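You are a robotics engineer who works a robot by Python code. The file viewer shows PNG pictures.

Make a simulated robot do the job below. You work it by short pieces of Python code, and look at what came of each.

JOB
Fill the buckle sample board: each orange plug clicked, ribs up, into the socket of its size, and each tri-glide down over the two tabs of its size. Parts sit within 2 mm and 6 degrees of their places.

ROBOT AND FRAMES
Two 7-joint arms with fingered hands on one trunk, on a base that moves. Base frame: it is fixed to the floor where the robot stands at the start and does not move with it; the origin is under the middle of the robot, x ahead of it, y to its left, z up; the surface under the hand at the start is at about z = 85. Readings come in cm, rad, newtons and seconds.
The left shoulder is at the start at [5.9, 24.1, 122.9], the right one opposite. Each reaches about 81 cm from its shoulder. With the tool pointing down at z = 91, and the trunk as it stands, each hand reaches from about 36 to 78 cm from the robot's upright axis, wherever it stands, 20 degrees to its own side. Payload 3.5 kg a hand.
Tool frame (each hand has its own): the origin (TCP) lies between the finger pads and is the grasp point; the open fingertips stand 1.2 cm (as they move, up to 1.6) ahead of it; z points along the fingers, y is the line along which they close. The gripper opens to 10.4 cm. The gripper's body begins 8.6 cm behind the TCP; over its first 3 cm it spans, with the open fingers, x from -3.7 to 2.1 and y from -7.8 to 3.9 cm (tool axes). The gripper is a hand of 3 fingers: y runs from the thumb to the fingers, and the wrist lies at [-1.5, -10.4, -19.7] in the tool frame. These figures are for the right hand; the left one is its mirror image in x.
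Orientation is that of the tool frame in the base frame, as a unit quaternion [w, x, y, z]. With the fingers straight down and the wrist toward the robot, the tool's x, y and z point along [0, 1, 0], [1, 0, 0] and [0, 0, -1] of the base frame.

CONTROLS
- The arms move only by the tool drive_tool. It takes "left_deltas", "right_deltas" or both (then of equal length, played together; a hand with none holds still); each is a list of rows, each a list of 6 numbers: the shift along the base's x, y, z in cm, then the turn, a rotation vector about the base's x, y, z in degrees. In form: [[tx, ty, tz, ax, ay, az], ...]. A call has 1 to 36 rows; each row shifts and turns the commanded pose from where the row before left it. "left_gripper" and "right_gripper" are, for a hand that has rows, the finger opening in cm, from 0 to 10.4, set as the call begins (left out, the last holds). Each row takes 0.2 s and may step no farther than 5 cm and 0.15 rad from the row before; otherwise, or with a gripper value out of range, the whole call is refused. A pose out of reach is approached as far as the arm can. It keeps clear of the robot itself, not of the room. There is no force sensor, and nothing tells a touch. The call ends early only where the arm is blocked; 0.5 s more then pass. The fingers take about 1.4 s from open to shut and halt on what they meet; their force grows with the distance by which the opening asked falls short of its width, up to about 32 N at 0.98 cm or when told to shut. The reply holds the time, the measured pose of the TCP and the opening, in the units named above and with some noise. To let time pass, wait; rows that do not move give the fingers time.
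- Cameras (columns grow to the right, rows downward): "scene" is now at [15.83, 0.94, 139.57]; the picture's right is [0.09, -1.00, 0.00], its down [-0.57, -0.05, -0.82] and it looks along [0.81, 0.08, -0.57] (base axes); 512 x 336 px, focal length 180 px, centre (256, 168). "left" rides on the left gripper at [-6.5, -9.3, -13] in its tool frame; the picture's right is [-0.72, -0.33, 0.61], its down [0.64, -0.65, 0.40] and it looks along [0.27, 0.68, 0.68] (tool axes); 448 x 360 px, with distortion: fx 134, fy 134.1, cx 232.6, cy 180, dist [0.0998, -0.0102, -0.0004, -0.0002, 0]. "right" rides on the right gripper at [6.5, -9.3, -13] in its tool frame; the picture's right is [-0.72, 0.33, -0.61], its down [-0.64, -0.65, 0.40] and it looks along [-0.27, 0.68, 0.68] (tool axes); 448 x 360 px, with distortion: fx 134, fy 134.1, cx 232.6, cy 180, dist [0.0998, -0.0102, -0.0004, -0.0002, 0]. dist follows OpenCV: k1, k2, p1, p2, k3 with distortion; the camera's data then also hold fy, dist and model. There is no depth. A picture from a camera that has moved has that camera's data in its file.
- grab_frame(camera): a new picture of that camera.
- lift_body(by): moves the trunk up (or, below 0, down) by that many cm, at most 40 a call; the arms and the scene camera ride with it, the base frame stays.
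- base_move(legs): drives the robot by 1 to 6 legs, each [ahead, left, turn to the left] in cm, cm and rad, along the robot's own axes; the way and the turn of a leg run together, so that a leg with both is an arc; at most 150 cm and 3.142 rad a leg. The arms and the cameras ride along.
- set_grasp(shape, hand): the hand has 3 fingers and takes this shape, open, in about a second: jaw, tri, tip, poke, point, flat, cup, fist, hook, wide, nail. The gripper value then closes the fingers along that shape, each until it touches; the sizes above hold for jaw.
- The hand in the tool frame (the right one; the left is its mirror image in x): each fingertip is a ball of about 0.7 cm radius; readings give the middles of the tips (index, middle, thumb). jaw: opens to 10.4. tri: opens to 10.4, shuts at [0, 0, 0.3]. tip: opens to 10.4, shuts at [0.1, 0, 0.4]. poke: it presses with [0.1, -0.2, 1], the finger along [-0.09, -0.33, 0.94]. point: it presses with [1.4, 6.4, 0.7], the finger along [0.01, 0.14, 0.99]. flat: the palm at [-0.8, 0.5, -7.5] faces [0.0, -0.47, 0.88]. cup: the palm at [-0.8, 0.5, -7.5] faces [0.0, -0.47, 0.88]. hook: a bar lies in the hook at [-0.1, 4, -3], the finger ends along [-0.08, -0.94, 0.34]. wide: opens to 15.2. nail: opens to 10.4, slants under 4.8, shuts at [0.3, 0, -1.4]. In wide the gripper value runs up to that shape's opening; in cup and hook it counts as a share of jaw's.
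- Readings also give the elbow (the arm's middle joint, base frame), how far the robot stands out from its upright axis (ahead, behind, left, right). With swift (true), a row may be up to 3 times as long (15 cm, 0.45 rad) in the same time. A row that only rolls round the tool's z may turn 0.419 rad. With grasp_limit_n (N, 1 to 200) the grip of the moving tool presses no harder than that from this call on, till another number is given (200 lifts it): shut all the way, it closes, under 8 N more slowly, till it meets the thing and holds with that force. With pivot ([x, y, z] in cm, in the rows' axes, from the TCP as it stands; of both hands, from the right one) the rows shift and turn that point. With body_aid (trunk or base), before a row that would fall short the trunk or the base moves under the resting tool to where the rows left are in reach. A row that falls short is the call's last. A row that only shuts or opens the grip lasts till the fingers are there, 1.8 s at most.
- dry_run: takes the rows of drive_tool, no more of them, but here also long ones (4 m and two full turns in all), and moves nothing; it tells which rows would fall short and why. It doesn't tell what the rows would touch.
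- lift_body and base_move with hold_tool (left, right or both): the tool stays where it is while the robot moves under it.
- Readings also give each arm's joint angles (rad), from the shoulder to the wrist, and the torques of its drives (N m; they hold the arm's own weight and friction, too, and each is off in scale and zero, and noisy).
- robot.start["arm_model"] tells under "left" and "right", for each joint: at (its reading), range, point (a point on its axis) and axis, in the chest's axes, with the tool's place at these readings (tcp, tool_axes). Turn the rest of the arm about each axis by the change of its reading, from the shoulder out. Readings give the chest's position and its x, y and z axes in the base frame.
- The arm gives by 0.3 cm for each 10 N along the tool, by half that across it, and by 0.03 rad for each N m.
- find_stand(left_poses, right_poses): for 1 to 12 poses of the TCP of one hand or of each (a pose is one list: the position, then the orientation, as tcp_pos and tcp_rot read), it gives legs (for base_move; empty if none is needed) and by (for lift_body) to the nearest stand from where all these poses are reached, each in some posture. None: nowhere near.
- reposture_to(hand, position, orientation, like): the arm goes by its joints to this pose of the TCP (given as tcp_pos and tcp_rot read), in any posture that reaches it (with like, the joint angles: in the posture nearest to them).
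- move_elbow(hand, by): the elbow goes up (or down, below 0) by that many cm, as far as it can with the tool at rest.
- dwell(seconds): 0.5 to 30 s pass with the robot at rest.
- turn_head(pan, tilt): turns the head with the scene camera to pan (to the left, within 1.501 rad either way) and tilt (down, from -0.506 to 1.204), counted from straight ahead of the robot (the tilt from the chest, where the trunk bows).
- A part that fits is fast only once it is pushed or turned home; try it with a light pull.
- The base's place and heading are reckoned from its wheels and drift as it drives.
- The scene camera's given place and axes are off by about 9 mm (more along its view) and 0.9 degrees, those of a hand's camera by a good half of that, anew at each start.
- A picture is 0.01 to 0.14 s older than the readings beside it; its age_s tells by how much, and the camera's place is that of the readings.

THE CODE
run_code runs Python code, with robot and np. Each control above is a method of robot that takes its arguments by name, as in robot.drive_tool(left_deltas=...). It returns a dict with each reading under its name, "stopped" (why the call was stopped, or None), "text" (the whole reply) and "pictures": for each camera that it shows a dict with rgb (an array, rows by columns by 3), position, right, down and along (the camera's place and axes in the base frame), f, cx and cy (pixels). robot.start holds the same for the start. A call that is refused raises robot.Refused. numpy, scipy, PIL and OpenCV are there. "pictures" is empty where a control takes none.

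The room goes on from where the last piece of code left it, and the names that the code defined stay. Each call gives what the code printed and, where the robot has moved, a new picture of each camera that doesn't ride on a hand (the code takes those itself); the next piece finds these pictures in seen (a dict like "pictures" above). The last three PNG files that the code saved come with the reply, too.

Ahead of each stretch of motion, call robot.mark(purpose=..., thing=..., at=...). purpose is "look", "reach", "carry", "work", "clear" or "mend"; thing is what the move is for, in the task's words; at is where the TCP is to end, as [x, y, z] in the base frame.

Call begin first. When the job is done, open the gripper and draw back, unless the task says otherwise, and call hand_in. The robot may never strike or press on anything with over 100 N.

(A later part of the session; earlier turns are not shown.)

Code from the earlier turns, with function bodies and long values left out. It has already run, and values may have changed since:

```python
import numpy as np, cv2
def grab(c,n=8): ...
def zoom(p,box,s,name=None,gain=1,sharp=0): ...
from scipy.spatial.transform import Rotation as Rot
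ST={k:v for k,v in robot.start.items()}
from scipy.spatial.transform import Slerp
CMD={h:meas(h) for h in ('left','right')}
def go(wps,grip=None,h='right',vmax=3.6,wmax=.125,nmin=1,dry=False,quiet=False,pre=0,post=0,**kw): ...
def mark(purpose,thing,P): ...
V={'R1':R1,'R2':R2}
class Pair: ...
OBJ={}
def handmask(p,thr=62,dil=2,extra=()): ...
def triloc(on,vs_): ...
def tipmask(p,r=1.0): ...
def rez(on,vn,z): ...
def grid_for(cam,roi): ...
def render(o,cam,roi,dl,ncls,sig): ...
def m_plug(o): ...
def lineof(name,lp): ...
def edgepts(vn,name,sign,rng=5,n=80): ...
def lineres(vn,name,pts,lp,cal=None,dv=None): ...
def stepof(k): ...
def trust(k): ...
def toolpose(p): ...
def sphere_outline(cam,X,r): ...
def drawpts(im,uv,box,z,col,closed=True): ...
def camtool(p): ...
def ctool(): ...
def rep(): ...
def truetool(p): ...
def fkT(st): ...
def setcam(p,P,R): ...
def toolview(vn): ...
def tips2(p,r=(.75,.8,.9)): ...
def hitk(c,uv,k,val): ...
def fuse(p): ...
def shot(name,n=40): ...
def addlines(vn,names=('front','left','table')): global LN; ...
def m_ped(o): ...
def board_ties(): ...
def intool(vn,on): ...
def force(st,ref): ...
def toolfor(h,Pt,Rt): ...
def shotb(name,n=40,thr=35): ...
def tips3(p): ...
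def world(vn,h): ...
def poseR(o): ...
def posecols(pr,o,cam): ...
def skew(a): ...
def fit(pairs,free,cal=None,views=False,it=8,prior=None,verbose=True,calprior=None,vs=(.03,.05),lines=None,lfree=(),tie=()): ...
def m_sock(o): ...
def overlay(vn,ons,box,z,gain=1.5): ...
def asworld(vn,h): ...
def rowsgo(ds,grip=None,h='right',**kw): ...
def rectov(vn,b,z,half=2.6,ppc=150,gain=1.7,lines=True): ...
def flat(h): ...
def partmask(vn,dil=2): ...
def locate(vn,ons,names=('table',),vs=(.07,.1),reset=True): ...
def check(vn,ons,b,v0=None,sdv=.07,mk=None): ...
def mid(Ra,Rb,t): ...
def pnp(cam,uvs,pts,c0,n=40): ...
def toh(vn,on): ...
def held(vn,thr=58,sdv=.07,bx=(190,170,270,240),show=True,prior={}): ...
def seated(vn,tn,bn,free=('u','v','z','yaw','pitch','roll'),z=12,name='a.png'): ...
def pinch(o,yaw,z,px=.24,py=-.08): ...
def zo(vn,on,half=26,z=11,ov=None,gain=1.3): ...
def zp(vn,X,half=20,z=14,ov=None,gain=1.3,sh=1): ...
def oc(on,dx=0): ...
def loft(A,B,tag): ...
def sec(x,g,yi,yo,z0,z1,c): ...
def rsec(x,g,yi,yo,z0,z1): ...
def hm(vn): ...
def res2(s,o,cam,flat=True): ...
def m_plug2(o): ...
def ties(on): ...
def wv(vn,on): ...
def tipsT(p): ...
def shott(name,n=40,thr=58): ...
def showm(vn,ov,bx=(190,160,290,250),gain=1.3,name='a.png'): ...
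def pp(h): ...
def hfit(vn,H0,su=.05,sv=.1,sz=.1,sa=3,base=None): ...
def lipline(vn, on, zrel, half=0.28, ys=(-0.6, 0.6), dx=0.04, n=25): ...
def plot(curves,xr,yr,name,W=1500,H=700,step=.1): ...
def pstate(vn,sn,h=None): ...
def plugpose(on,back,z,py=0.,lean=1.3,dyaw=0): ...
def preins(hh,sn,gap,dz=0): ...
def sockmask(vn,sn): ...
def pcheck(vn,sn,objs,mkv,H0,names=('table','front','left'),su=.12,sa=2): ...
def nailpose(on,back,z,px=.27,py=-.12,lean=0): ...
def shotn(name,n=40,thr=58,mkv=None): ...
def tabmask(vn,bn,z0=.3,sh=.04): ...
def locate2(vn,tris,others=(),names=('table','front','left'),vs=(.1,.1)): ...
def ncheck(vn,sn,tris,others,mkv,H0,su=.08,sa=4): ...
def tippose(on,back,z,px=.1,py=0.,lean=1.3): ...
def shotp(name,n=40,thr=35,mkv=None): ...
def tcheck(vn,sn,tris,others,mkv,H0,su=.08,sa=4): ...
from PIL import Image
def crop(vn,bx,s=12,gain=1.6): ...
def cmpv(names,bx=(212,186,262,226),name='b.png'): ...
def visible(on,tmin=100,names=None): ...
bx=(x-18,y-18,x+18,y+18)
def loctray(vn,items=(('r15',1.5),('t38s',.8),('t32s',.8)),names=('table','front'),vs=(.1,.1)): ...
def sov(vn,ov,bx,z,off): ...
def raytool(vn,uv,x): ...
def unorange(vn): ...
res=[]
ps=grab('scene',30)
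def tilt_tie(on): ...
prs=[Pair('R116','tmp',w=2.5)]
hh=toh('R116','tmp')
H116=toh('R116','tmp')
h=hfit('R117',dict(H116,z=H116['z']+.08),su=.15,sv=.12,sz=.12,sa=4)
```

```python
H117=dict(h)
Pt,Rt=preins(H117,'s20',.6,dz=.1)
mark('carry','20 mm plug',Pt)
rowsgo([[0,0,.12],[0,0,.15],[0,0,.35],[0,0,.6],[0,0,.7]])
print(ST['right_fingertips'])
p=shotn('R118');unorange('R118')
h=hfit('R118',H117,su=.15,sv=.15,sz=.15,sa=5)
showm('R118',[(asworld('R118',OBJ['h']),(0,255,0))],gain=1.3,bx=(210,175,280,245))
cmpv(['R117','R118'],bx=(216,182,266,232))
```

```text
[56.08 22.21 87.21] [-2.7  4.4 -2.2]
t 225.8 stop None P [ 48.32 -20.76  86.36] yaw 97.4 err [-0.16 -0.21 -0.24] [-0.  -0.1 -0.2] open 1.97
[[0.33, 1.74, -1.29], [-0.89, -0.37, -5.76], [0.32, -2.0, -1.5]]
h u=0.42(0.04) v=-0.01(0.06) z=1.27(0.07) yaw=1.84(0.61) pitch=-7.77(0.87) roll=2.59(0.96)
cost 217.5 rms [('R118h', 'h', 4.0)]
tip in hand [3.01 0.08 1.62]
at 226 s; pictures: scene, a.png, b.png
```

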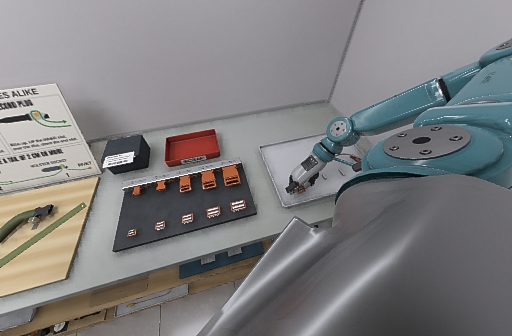

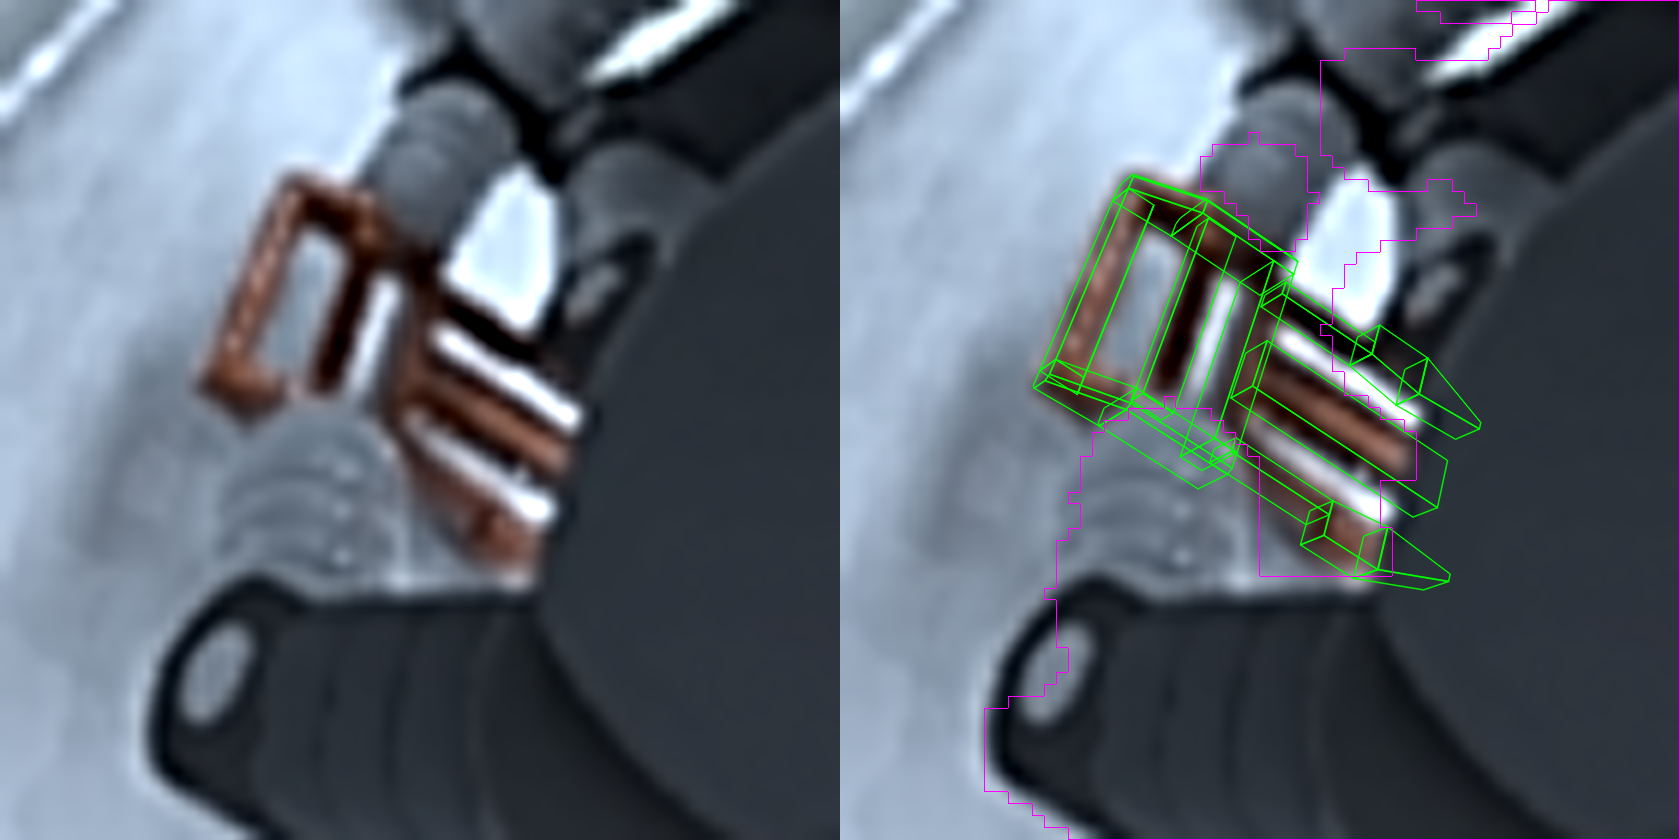

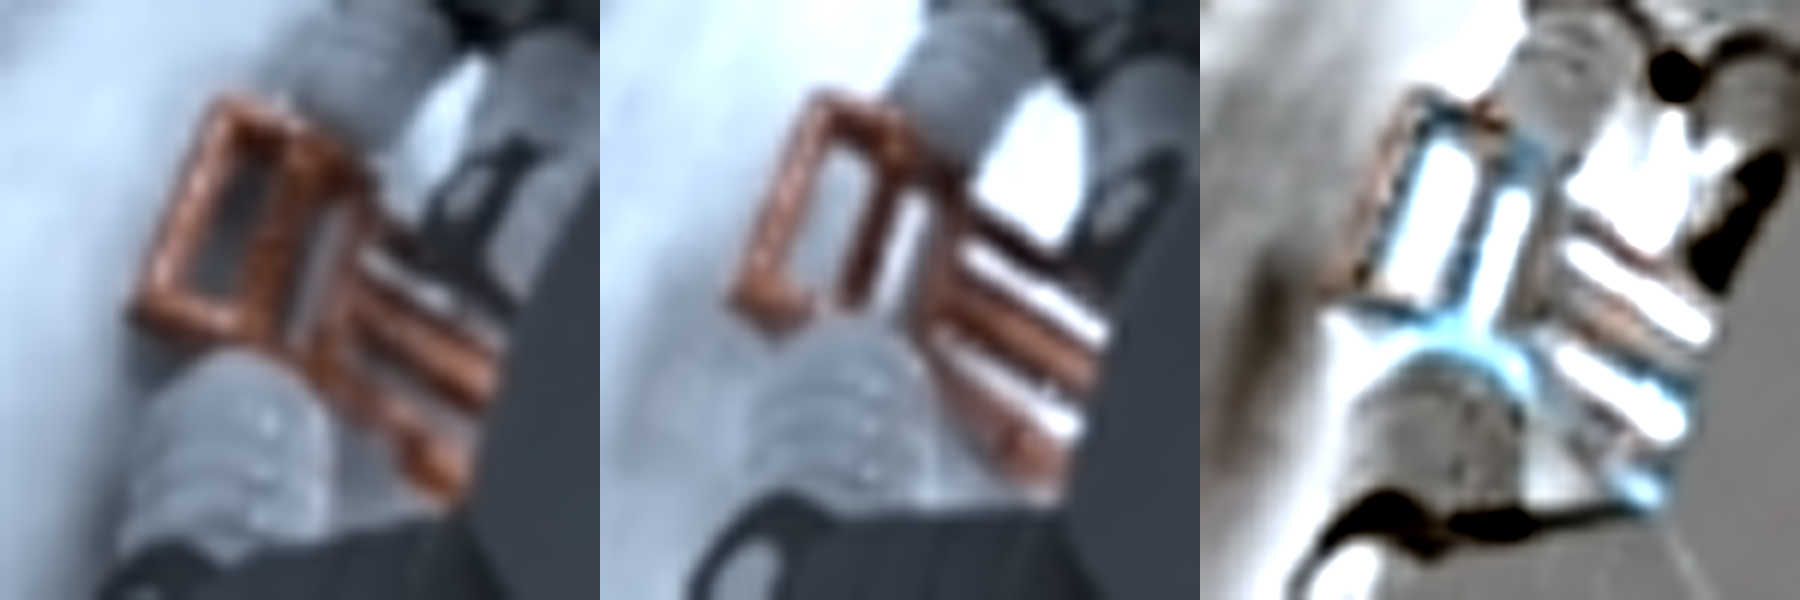

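```python
H0=dict(h)
Pt,Rt=preins(H0,'s20',.6,dz=.12)
Pc=Pt+[0.1,.2,0.0]
mark('carry','20 mm plug',Pc)
Rm=Slerp([0,1],Rot.from_matrix([CMD['right'][1],Rt]))
wps=[(np.array([49.6,-15,89.6]),Rm(.2).as_matrix()),(np.array([51.8,5,90.2]),Rm(.7).as_matrix()),(np.array([53.6,19.5,89.3]),Rt),(Pc+[-1.0,-.1,.35],Rt),(Pc,Rt)]
go(wps,dry=True,vmax=3.0)
go(wps,vmax=3.0,post=0)
print(ST['right_fingertips'])
r=ncheck('R119','s20',['25','20','15'],['p25s'],'R118',H0)
print('rigid',end=' ');pstate('R119','s20',H0)
cmpv(['R118','R119'],bx=(216,182,266,232))
```

```text
[56.04 22.16 87.24] [-2.5  7.7 -2.9]
17 every row is in reach
right fingertips at the last pose, as now bent (base frame): [[45.4, 40.5, 88.4], [47.7, 39.2, 92.7], [46.5, 37.0, 88.7]]
t 229.6 stop None P [56.01 22.21 86.92] yaw 88.1 err [-0.13 -0.14 -0.32] [-0.  -0.1  0.2] open 1.97
[[0.33, 1.74, -1.29], [-0.85, -0.38, -5.79], [0.32, -2.0, -1.5]]
lines [0.1, 0.03, 0.12]
R119 [-0.01 -0.04  0.01  0.05 -0.09  0.17]; cost 166.7 rms [('R119', 't25s', 5.0), ('R119', 't20s', 3.3), ('R119', 't15s', 3.9), ('R119', 'b25', 7.8), ('R119', 'b20', 5.8), ('R119', 'b15', 2.8), ('R119', 'p25s', 4.2)]
tool [55.93 22.12 86.89] minus cmd [-0.21 -0.23 -0.35]
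h u=0.34(0.03) v=0.01(0.05) z=1.33(0.06) yaw=2.11(0.46) pitch=-5.35(0.78) roll=0.98(0.72)
cost 185.6 rms [('R119h', 'h', 3.8)]
tip in hand [2.95 0.11 1.58]
shoulder [-3.39 -0.01 -0.16] tip [-0.78  0.   -0.28] ypr [ 0.2  2.6 -1.5]
rigid shoulder [-3.33 -0.04 -0.23] tip [-0.71 -0.03 -0.24] ypr [0.1 0.2 0.1]
at 230 s; pictures: scene, a.png, b.png
```

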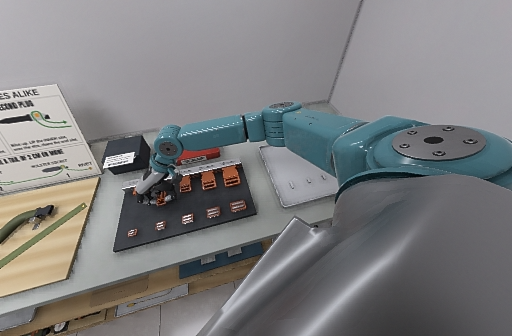

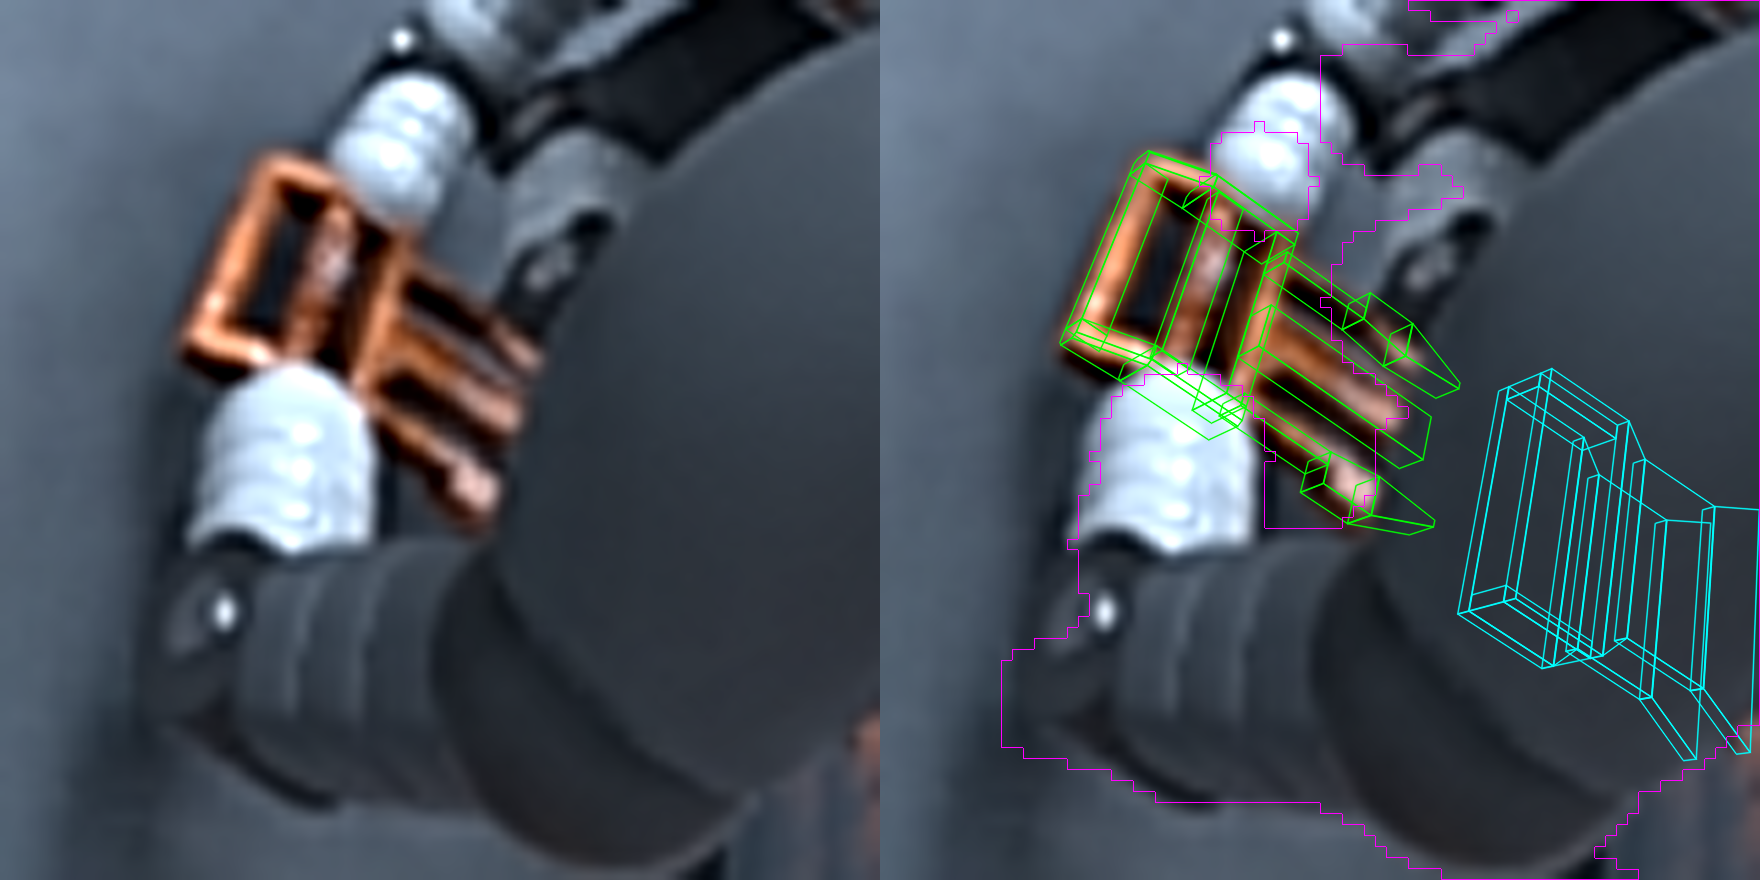

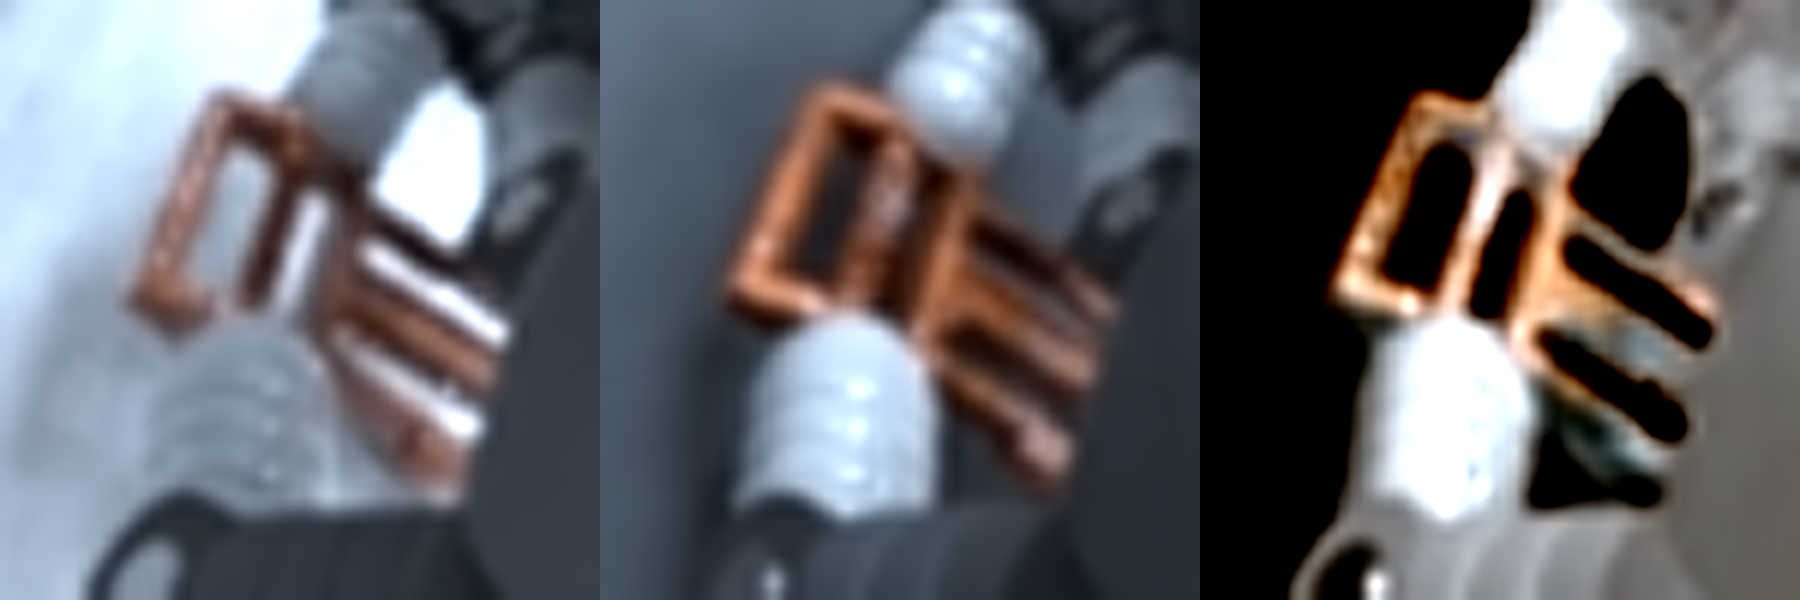

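```python
H119=dict(OBJ['h'])
sv=dict(OBJ['h'])
locate2('R95',['32','25','20'],['p32s'])
OBJ['tmp']=dict(OBJ['p25'],u=56.1,v=14.72,z=86.72+.38,yaw=3,pitch=2.4,roll=0)
fit([Pair('R95','tmp',w=2.5)],{'tmp':['u','v','yaw']},it=8)
H95=toh('R95','tmp');print({k:round(float(H95[k]),2) for k in ['u','v','z','yaw','pitch','roll']})
for vn in ['R97','R99','R100','R101']: print(vn,end=' ');pstate(vn,'s25',H95)
# failed nail attempt
OBJ['p20bak']=dict(OBJ['p20'])
for vn in ['R86','R87']:
    V[vn]['dv']=np.array([.05,-.03,-.07,0,0,0]);OBJ['tmp']=dict(OBJ['p25'])
    fit([Pair(vn,'tmp',w=2.5)],{'tmp':['u','v','yaw']},it=8)
    H87=toh(vn,'tmp');print(vn,np.round(truetool(V[vn])[0],2),{k:round(float(H87[k]),2) for k in ['u','v','z','yaw','pitch','roll']})
for vn in ['R88','R89']:
    h=hfit(vn,H87,su=.15,sv=.15,sz=.15,sa=5)
pstate('R89','s25',h);pstate('R89','s25',H87)
OBJ['h']=sv
```

```text
lines [0.07, 0.05, 0.09]
R95 [-0.03 -0.04 -0.02 -0.16 -0.11  0.03]; cost 187.3 rms [('R95', 't32s', 4.4), ('R95', 't25s', 3.5), ('R95', 't20s', 2.9), ('R95', 'b32', 7.0), ('R95', 'b25', 5.3), ('R95', 'b20', 3.3), ('R95', 'p32s', 4.1)]
tool [55.21 14.69 87.89] minus cmd [ 0.05 -0.17  0.17]
tmp u=56.10(0.01) v=14.72(0.01) yaw=3.58(0.30)
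cost 197.5 rms [('R95', 'tmp', 4.0)]
{'u': 0.88, 'v': -0.01, 'z': -0.79, 'yaw': 1.03, 'pitch': 2.44, 'roll': -0.12}
R97 shoulder [-3.09 -0.06 -0.05] tip [-0.06 -0.04 -0.06] ypr [ 0.4  0.3 -0.2]
R99 shoulder [-3.27 -0.11  0.14] tip [-0.24 -0.09  0.13] ypr [ 0.4  0.1 -0.1]
R100 shoulder [-2.69  0.06  0.1 ] tip [0.34 0.08 0.08] ypr [ 0.4  0.2 -0.2]
R101 shoulder [ 0.28  0.03 -0.  ] tip [ 3.31  0.06 -0.03] ypr [ 0.6  0.5 -0.2]
tmp u=47.95(0.01) v=-23.14(0.01) yaw=39.14(0.37)
cost 315.5 rms [('R86', 'tmp', 4.1)]
R86 [ 47.65 -23.68  84.91] {'u': 0.58, 'v': 0.24, 'z': 0.94, 'yaw': 0.35, 'pitch': 2.57, 'roll': -0.4}
tmp u=47.92(0.01) v=-23.21(0.01) yaw=41.38(0.44)
cost 192.1 rms [('R87', 'tmp', 3.5)]
R87 [ 47.47 -23.65  84.81] {'u': 0.63, 'v': 0.07, 'z': 1.05, 'yaw': 2.38, 'pitch': 2.53, 'roll': -0.33}
h u=0.55(0.03) v=-0.01(0.05) z=1.10(0.06) yaw=2.27(0.40) pitch=2.88(0.48) roll=-0.98(0.52)
cost 235.1 rms [('R88h', 'h', 3.8)]
tip in hand [3.57 0.11 0.95]
h u=0.49(0.03) v=-0.04(0.06) z=1.17(0.06) yaw=1.73(0.43) pitch=4.03(0.57) roll=-0.67(0.57)
cost 277.4 rms [('R89h', 'h', 4.2)]
tip in hand [3.51 0.05 0.96]
shoulder [-4.08 -0.16  0.11] tip [-1.05 -0.18  0.03] ypr [-0.3  1.5 -0. ]
shoulder [-3.94 -0.06 -0.01] tip [-0.9  -0.04 -0.01] ypr [ 0.3 -0.   0.3]
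at 230 s; pictures: none, as the robot has not moved
```

```python
H0=dict(H119,u=.38,v=0,z=1.30,yaw=2.0,pitch=-6.5,roll=1.7)
mark('work','20 mm plug',CMD['right'][0]+np.array([3.6,0,.38]))
rowsgo([[.2,0.0,.25],[.25,0.01,.13]])
r=ncheck('R120','s20',['25','20','15'],['p25s'],'R118',H0)
print('rigid',end=' ');pstate('R120','s20',H0)
cmpv(['R119','R120'],bx=(216,182,266,232))
```

```text
t 230.3 stop None P [56.58 22.13 87.4 ] yaw 87.9 err [-0.01 -0.24 -0.22] [ 0.1 -0.1  0. ] open 1.97
lines [0.09, 0.04, 0.13]
R120 [-0.08 -0.04  0.04  0.04 -0.04  0.17]; cost 146.9 rms [('R120', 't25s', 4.7), ('R120', 't20s', 3.1), ('R120', 't15s', 3.8), ('R120', 'b25', 6.0), ('R120', 'b20', 6.1), ('R120', 'b15', 2.4), ('R120', 'p25s', 4.4)]
tool [56.46 22.16 87.36] minus cmd [-0.13 -0.21 -0.26]
h u=0.32(0.03) v=-0.01(0.05) z=1.36(0.06) yaw=2.20(0.46) pitch=-5.02(0.75) roll=0.43(0.73)
cost 194.1 rms [('R120h', 'h', 3.9)]
tip in hand [2.93 0.09 1.59]
shoulder [-2.88  0.    0.35] tip [-0.27  0.01  0.22] ypr [ 0.3  2.8 -1.9]
rigid shoulder [-2.83  0.01  0.28] tip [-0.22  0.01  0.22] ypr [ 0.1  1.3 -0.7]
at 230 s; pictures: scene, a.png, b.png
```

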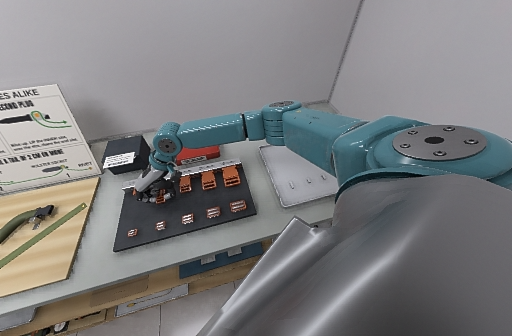

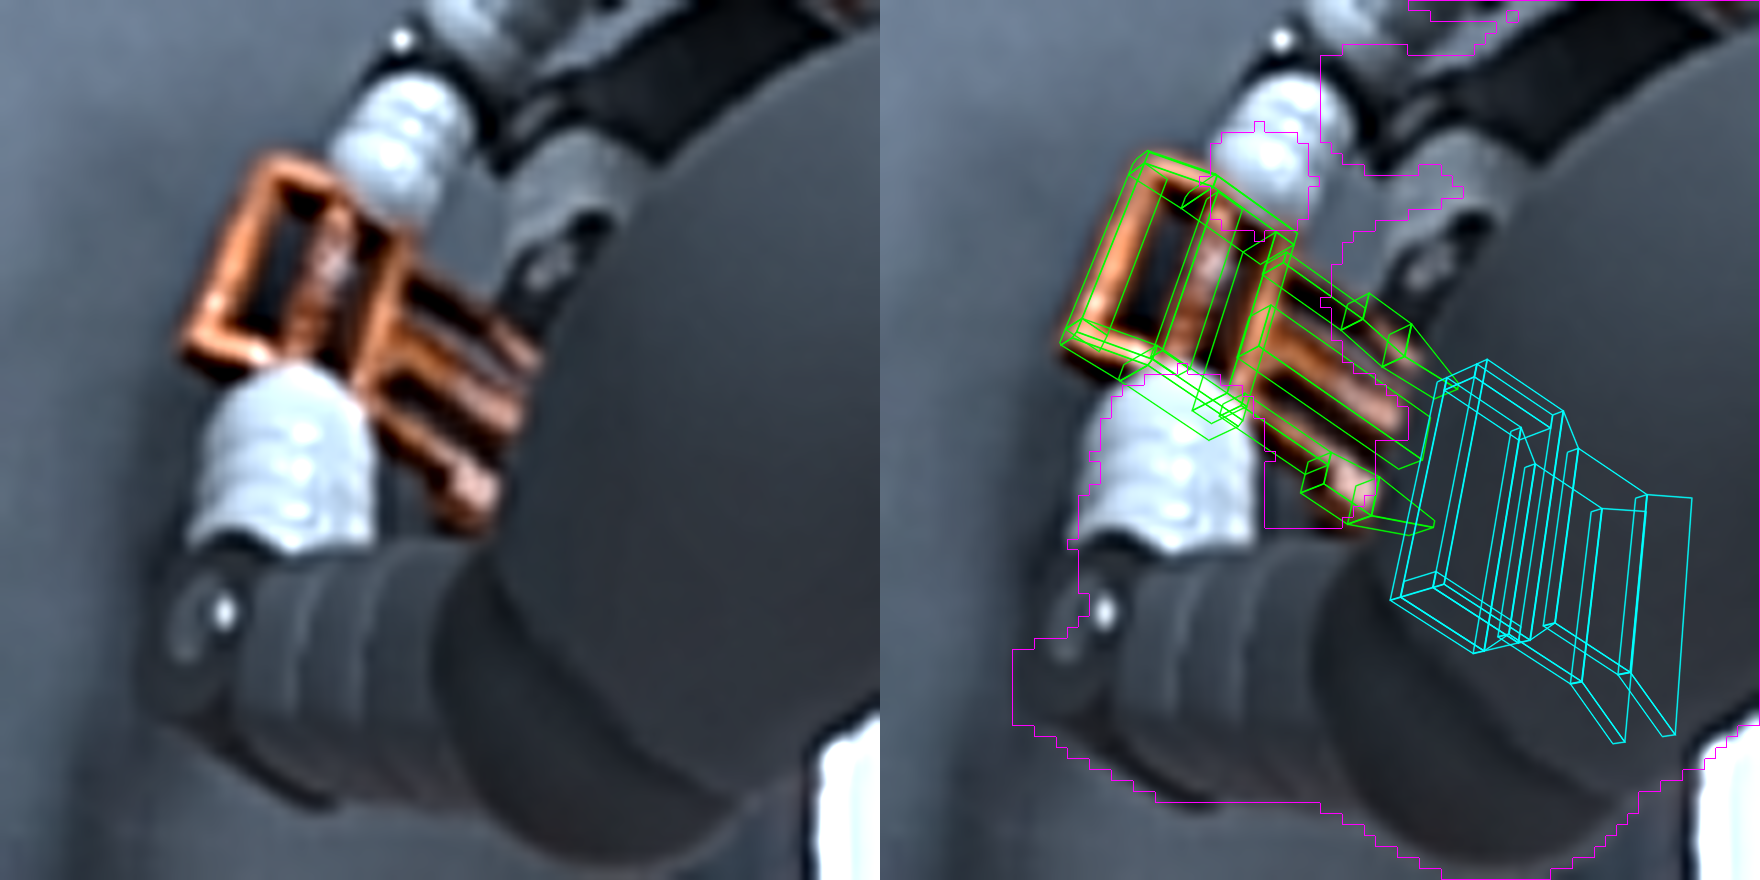

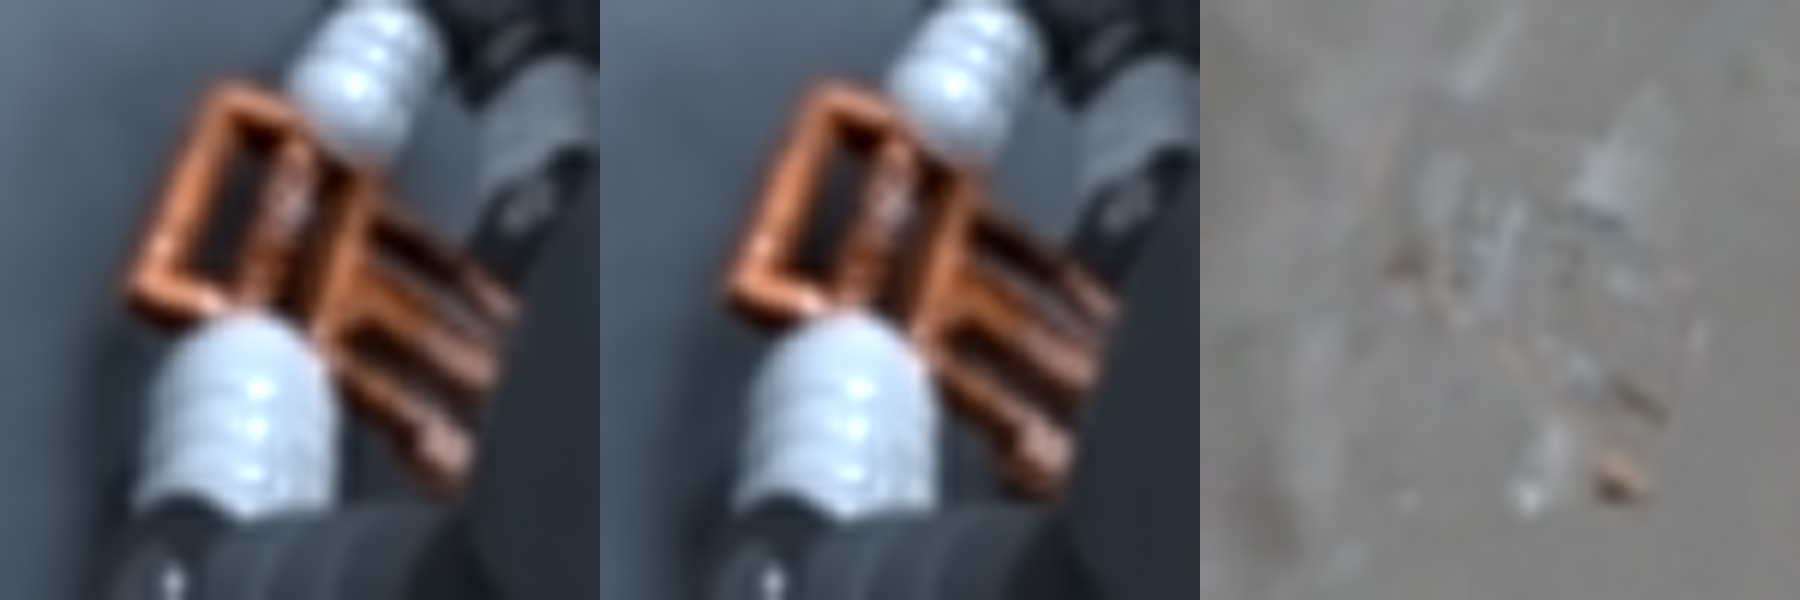

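```python
rowsgo([[.12,0.0,-.08],[.2,0,0],[.2,0,0]])
print(force(ST,V['R120']['st']))
r=ncheck('R121','s20',['25','20','15'],['p25s'],'R118',H0)
print('rigid',end=' ');pstate('R121','s20',H0)
cmpv(['R120','R121'],bx=(216,182,266,232))
```

```text
t 231.2 stop None P [56.88 22.26 87.44] yaw 88.1 err [-0.23 -0.11 -0.1 ] [0.  0.  0.2] open 1.97
[-2.5 -1.1  0.9]
lines [0.08, 0.03, 0.12]
R121 [-0.03  0.01  0.03  0.04 -0.01  0.2 ]; cost 167.2 rms [('R121', 't25s', 4.8), ('R121', 't20s', 3.6), ('R121', 't15s', 3.9), ('R121', 'b25', 7.7), ('R121', 'b20', 5.7), ('R121', 'b15', 2.7), ('R121', 'p25s', 4.4)]
tool [56.74 22.24 87.34] minus cmd [-0.37 -0.13 -0.19]
h u=0.27(0.03) v=-0.01(0.05) z=1.34(0.05) yaw=1.67(0.46) pitch=-5.36(0.76) roll=0.77(0.74)
cost 202.3 rms [('R121h', 'h', 3.9)]
tip in hand [2.87 0.07 1.59]
shoulder [-2.65  0.09  0.32] tip [-0.04  0.08  0.2 ] ypr [-0.2  2.5 -1.7]
rigid shoulder [-2.55  0.1   0.26] tip [0.07 0.1  0.2 ] ypr [ 0.2  1.4 -0.7]
at 231 s; pictures: scene, a.png, b.png
```

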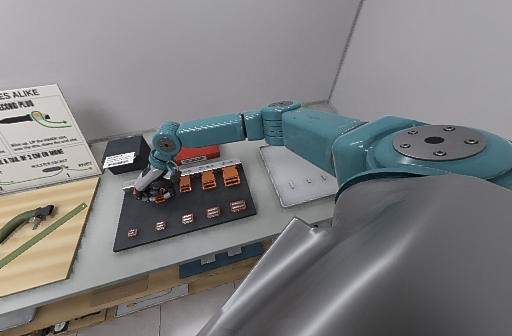

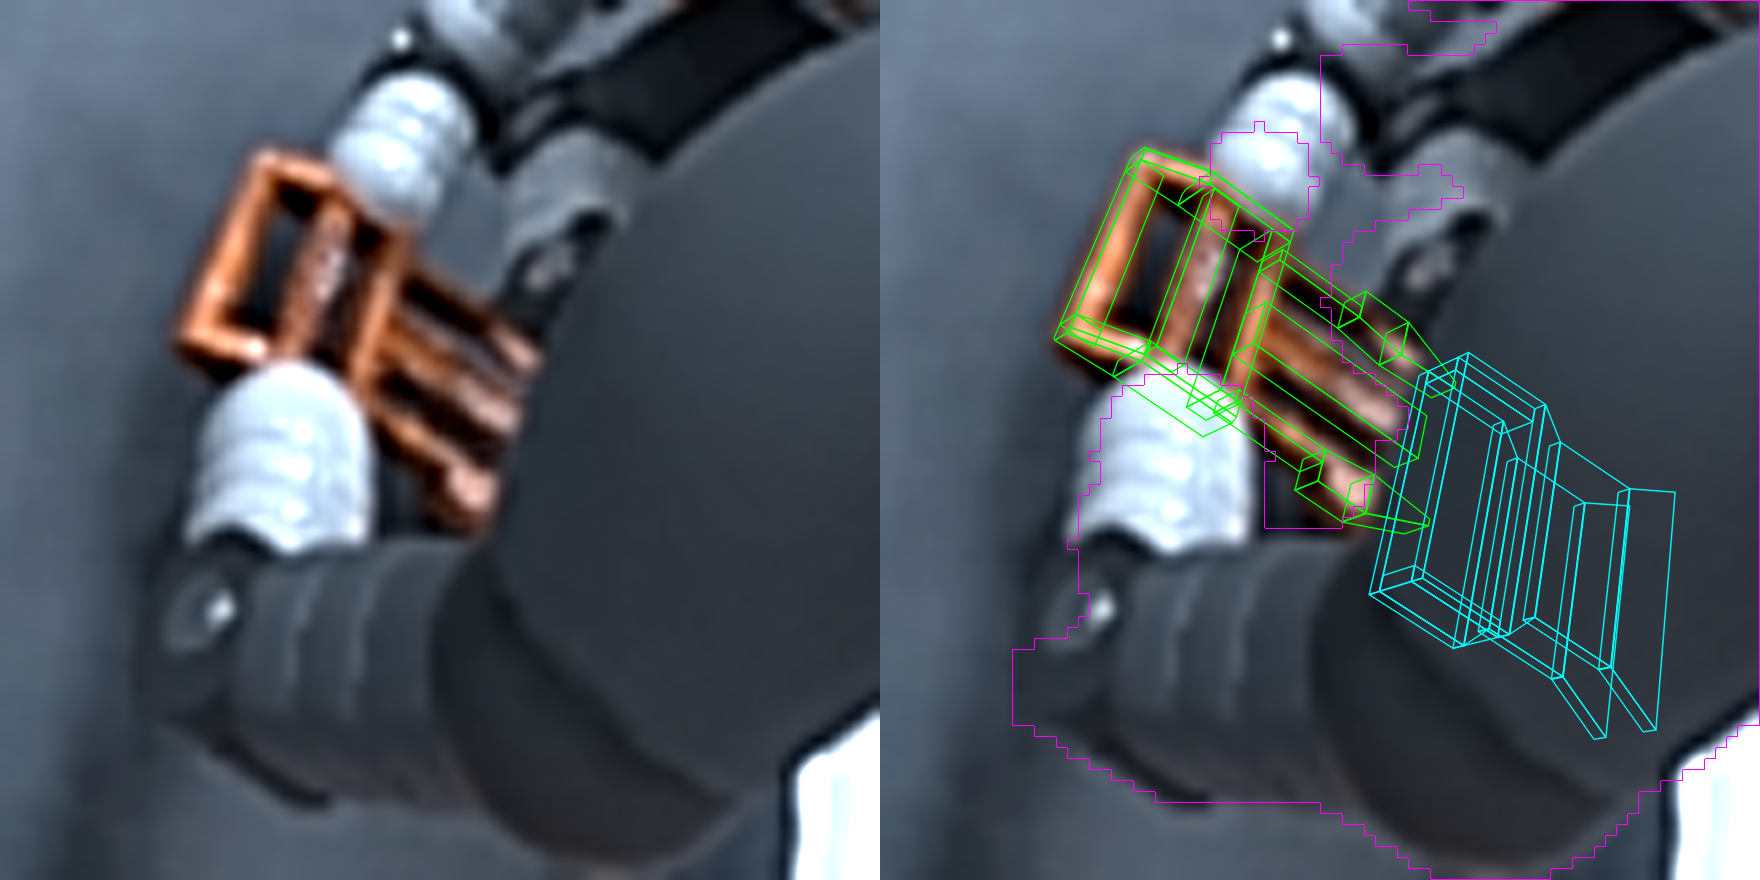

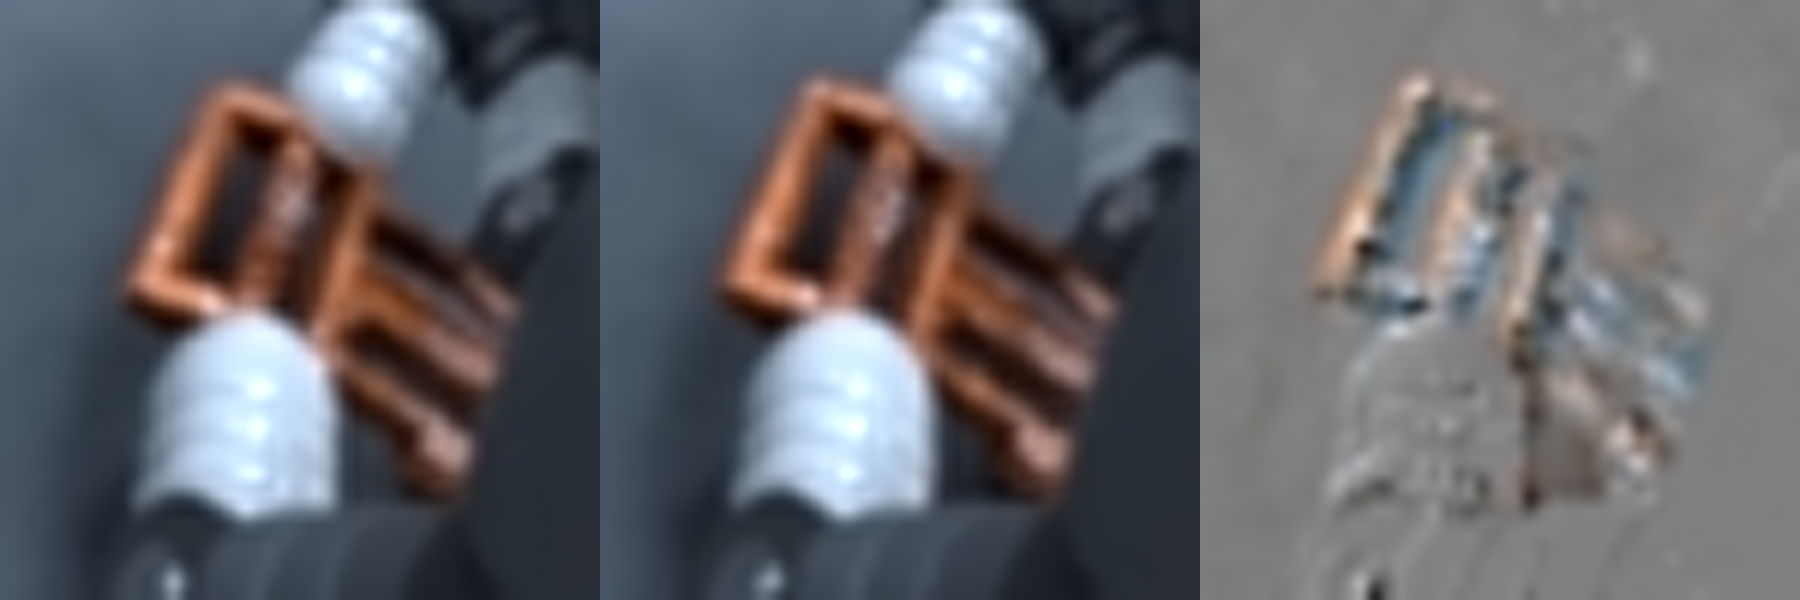

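```python
rowsgo([[-.25,-.02,-.03],[-.15,-.03,-.11]])
print(force(ST,V['R120']['st']))
r=ncheck('R122','s20',['25','20','15'],['p25s'],'R118',H0)
print('rigid',end=' ');pstate('R122','s20',H0)
cmpv(['R120','R122'],bx=(216,182,266,232))
```

```text
t 231.9 stop None P [56.52 22.03 87.26] yaw 88.1 err [-0.19 -0.28 -0.14] [0.1 0.  0.2] open 2.01
[-0.1 -0.7  1.2]
lines [0.07, 0.04, 0.12]
R122 [-0.06 -0.1   0.09  0.02  0.03  0.21]; cost 151.9 rms [('R122', 't25s', 4.9), ('R122', 't20s', 3.4), ('R122', 't15s', 3.5), ('R122', 'b25', 5.6), ('R122', 'b20', 6.3), ('R122', 'b15', 2.9), ('R122', 'p25s', 4.2)]
tool [56.41 22.16 87.24] minus cmd [-0.3  -0.15 -0.15]
h u=0.32(0.03) v=-0.00(0.05) z=1.34(0.05) yaw=1.33(0.41) pitch=-5.55(0.72) roll=1.05(0.72)
cost 193.7 rms [('R122h', 'h', 3.8)]
tip in hand [2.93 0.06 1.59]
shoulder [-2.93  0.02  0.21] tip [-0.31 -0.01  0.11] ypr [-0.6  2.2 -1.4]
rigid shoulder [-2.88  0.02  0.16] tip [-0.26  0.02  0.1 ] ypr [ 0.1  1.3 -0.7]
at 232 s; pictures: scene, a.png, b.png
```

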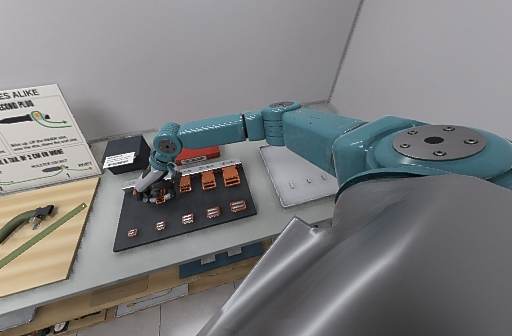

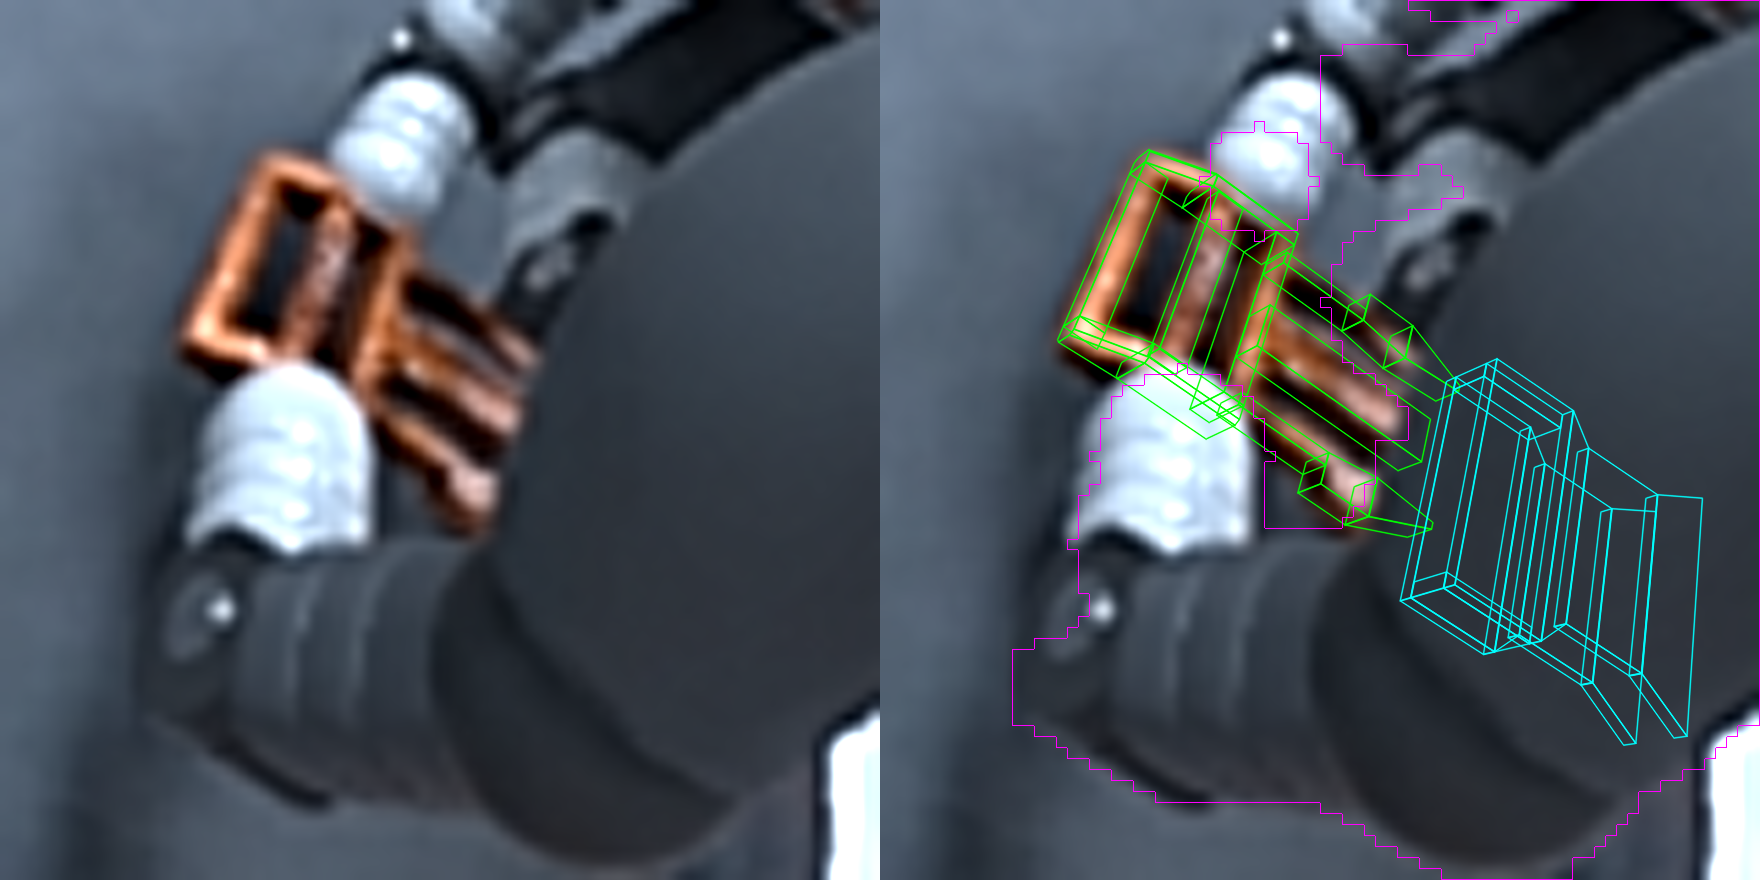

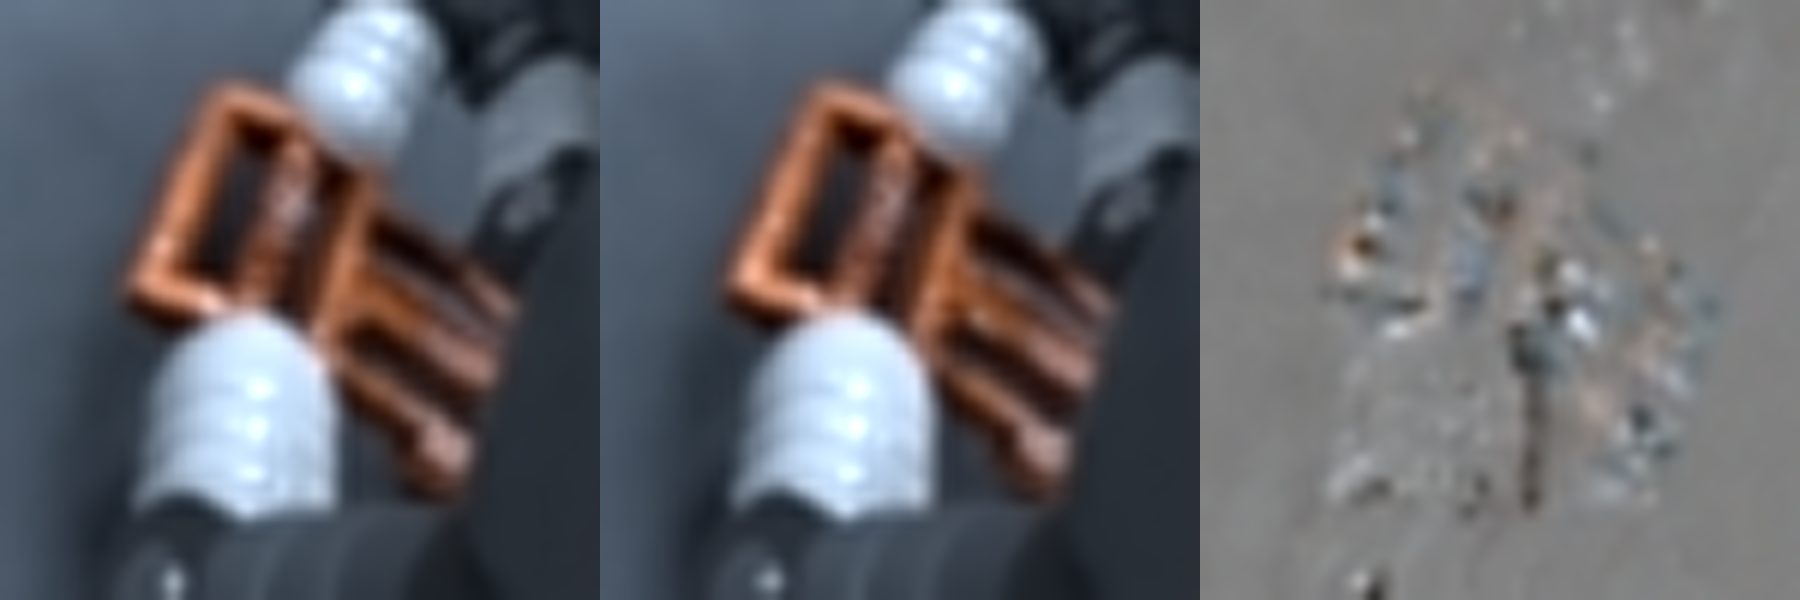

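```python
rowsgo([[.15,0.0,-.03],[.2,0,0],[.2,0,0]])
print(force(ST,V['R120']['st']))
r=ncheck('R123','s20',['25','20','15'],['p25s'],'R118',H0)
print('rigid',end=' ');pstate('R123','s20',H0)
cmpv(['R122','R123'],bx=(216,182,266,232))
```

```text
t 232.8 stop None P [56.85 22.19 87.35] yaw 88.1 err [-0.41 -0.13 -0.02] [0.2 0.1 0.2] open 2.0
[-4.1 -1.3  1.2]
lines [0.08, 0.04, 0.13]
R123 [-0.12  0.05  0.08  0.   -0.02  0.16]; cost 178.6 rms [('R123', 't25s', 5.3), ('R123', 't20s', 3.3), ('R123', 't15s', 3.7), ('R123', 'b25', 4.9), ('R123', 'b20', 6.3), ('R123', 'b15', 2.8), ('R123', 'p25s', 4.2)]
tool [56.81 22.2  87.2 ] minus cmd [-0.45 -0.12 -0.17]
h u=0.22(0.03) v=-0.02(0.05) z=1.33(0.05) yaw=1.64(0.48) pitch=-5.16(0.77) roll=1.00(0.69)
cost 205.8 rms [('R123h', 'h', 3.9)]
tip in hand [2.82 0.06 1.57]
shoulder [-2.64  0.04  0.17] tip [-0.03  0.03  0.05] ypr [-0.2  2.7 -1.5]
rigid shoulder [-2.48  0.05  0.11] tip [0.13 0.06 0.05] ypr [ 0.2  1.4 -0.7]
at 233 s; pictures: scene, a.png, b.png
```

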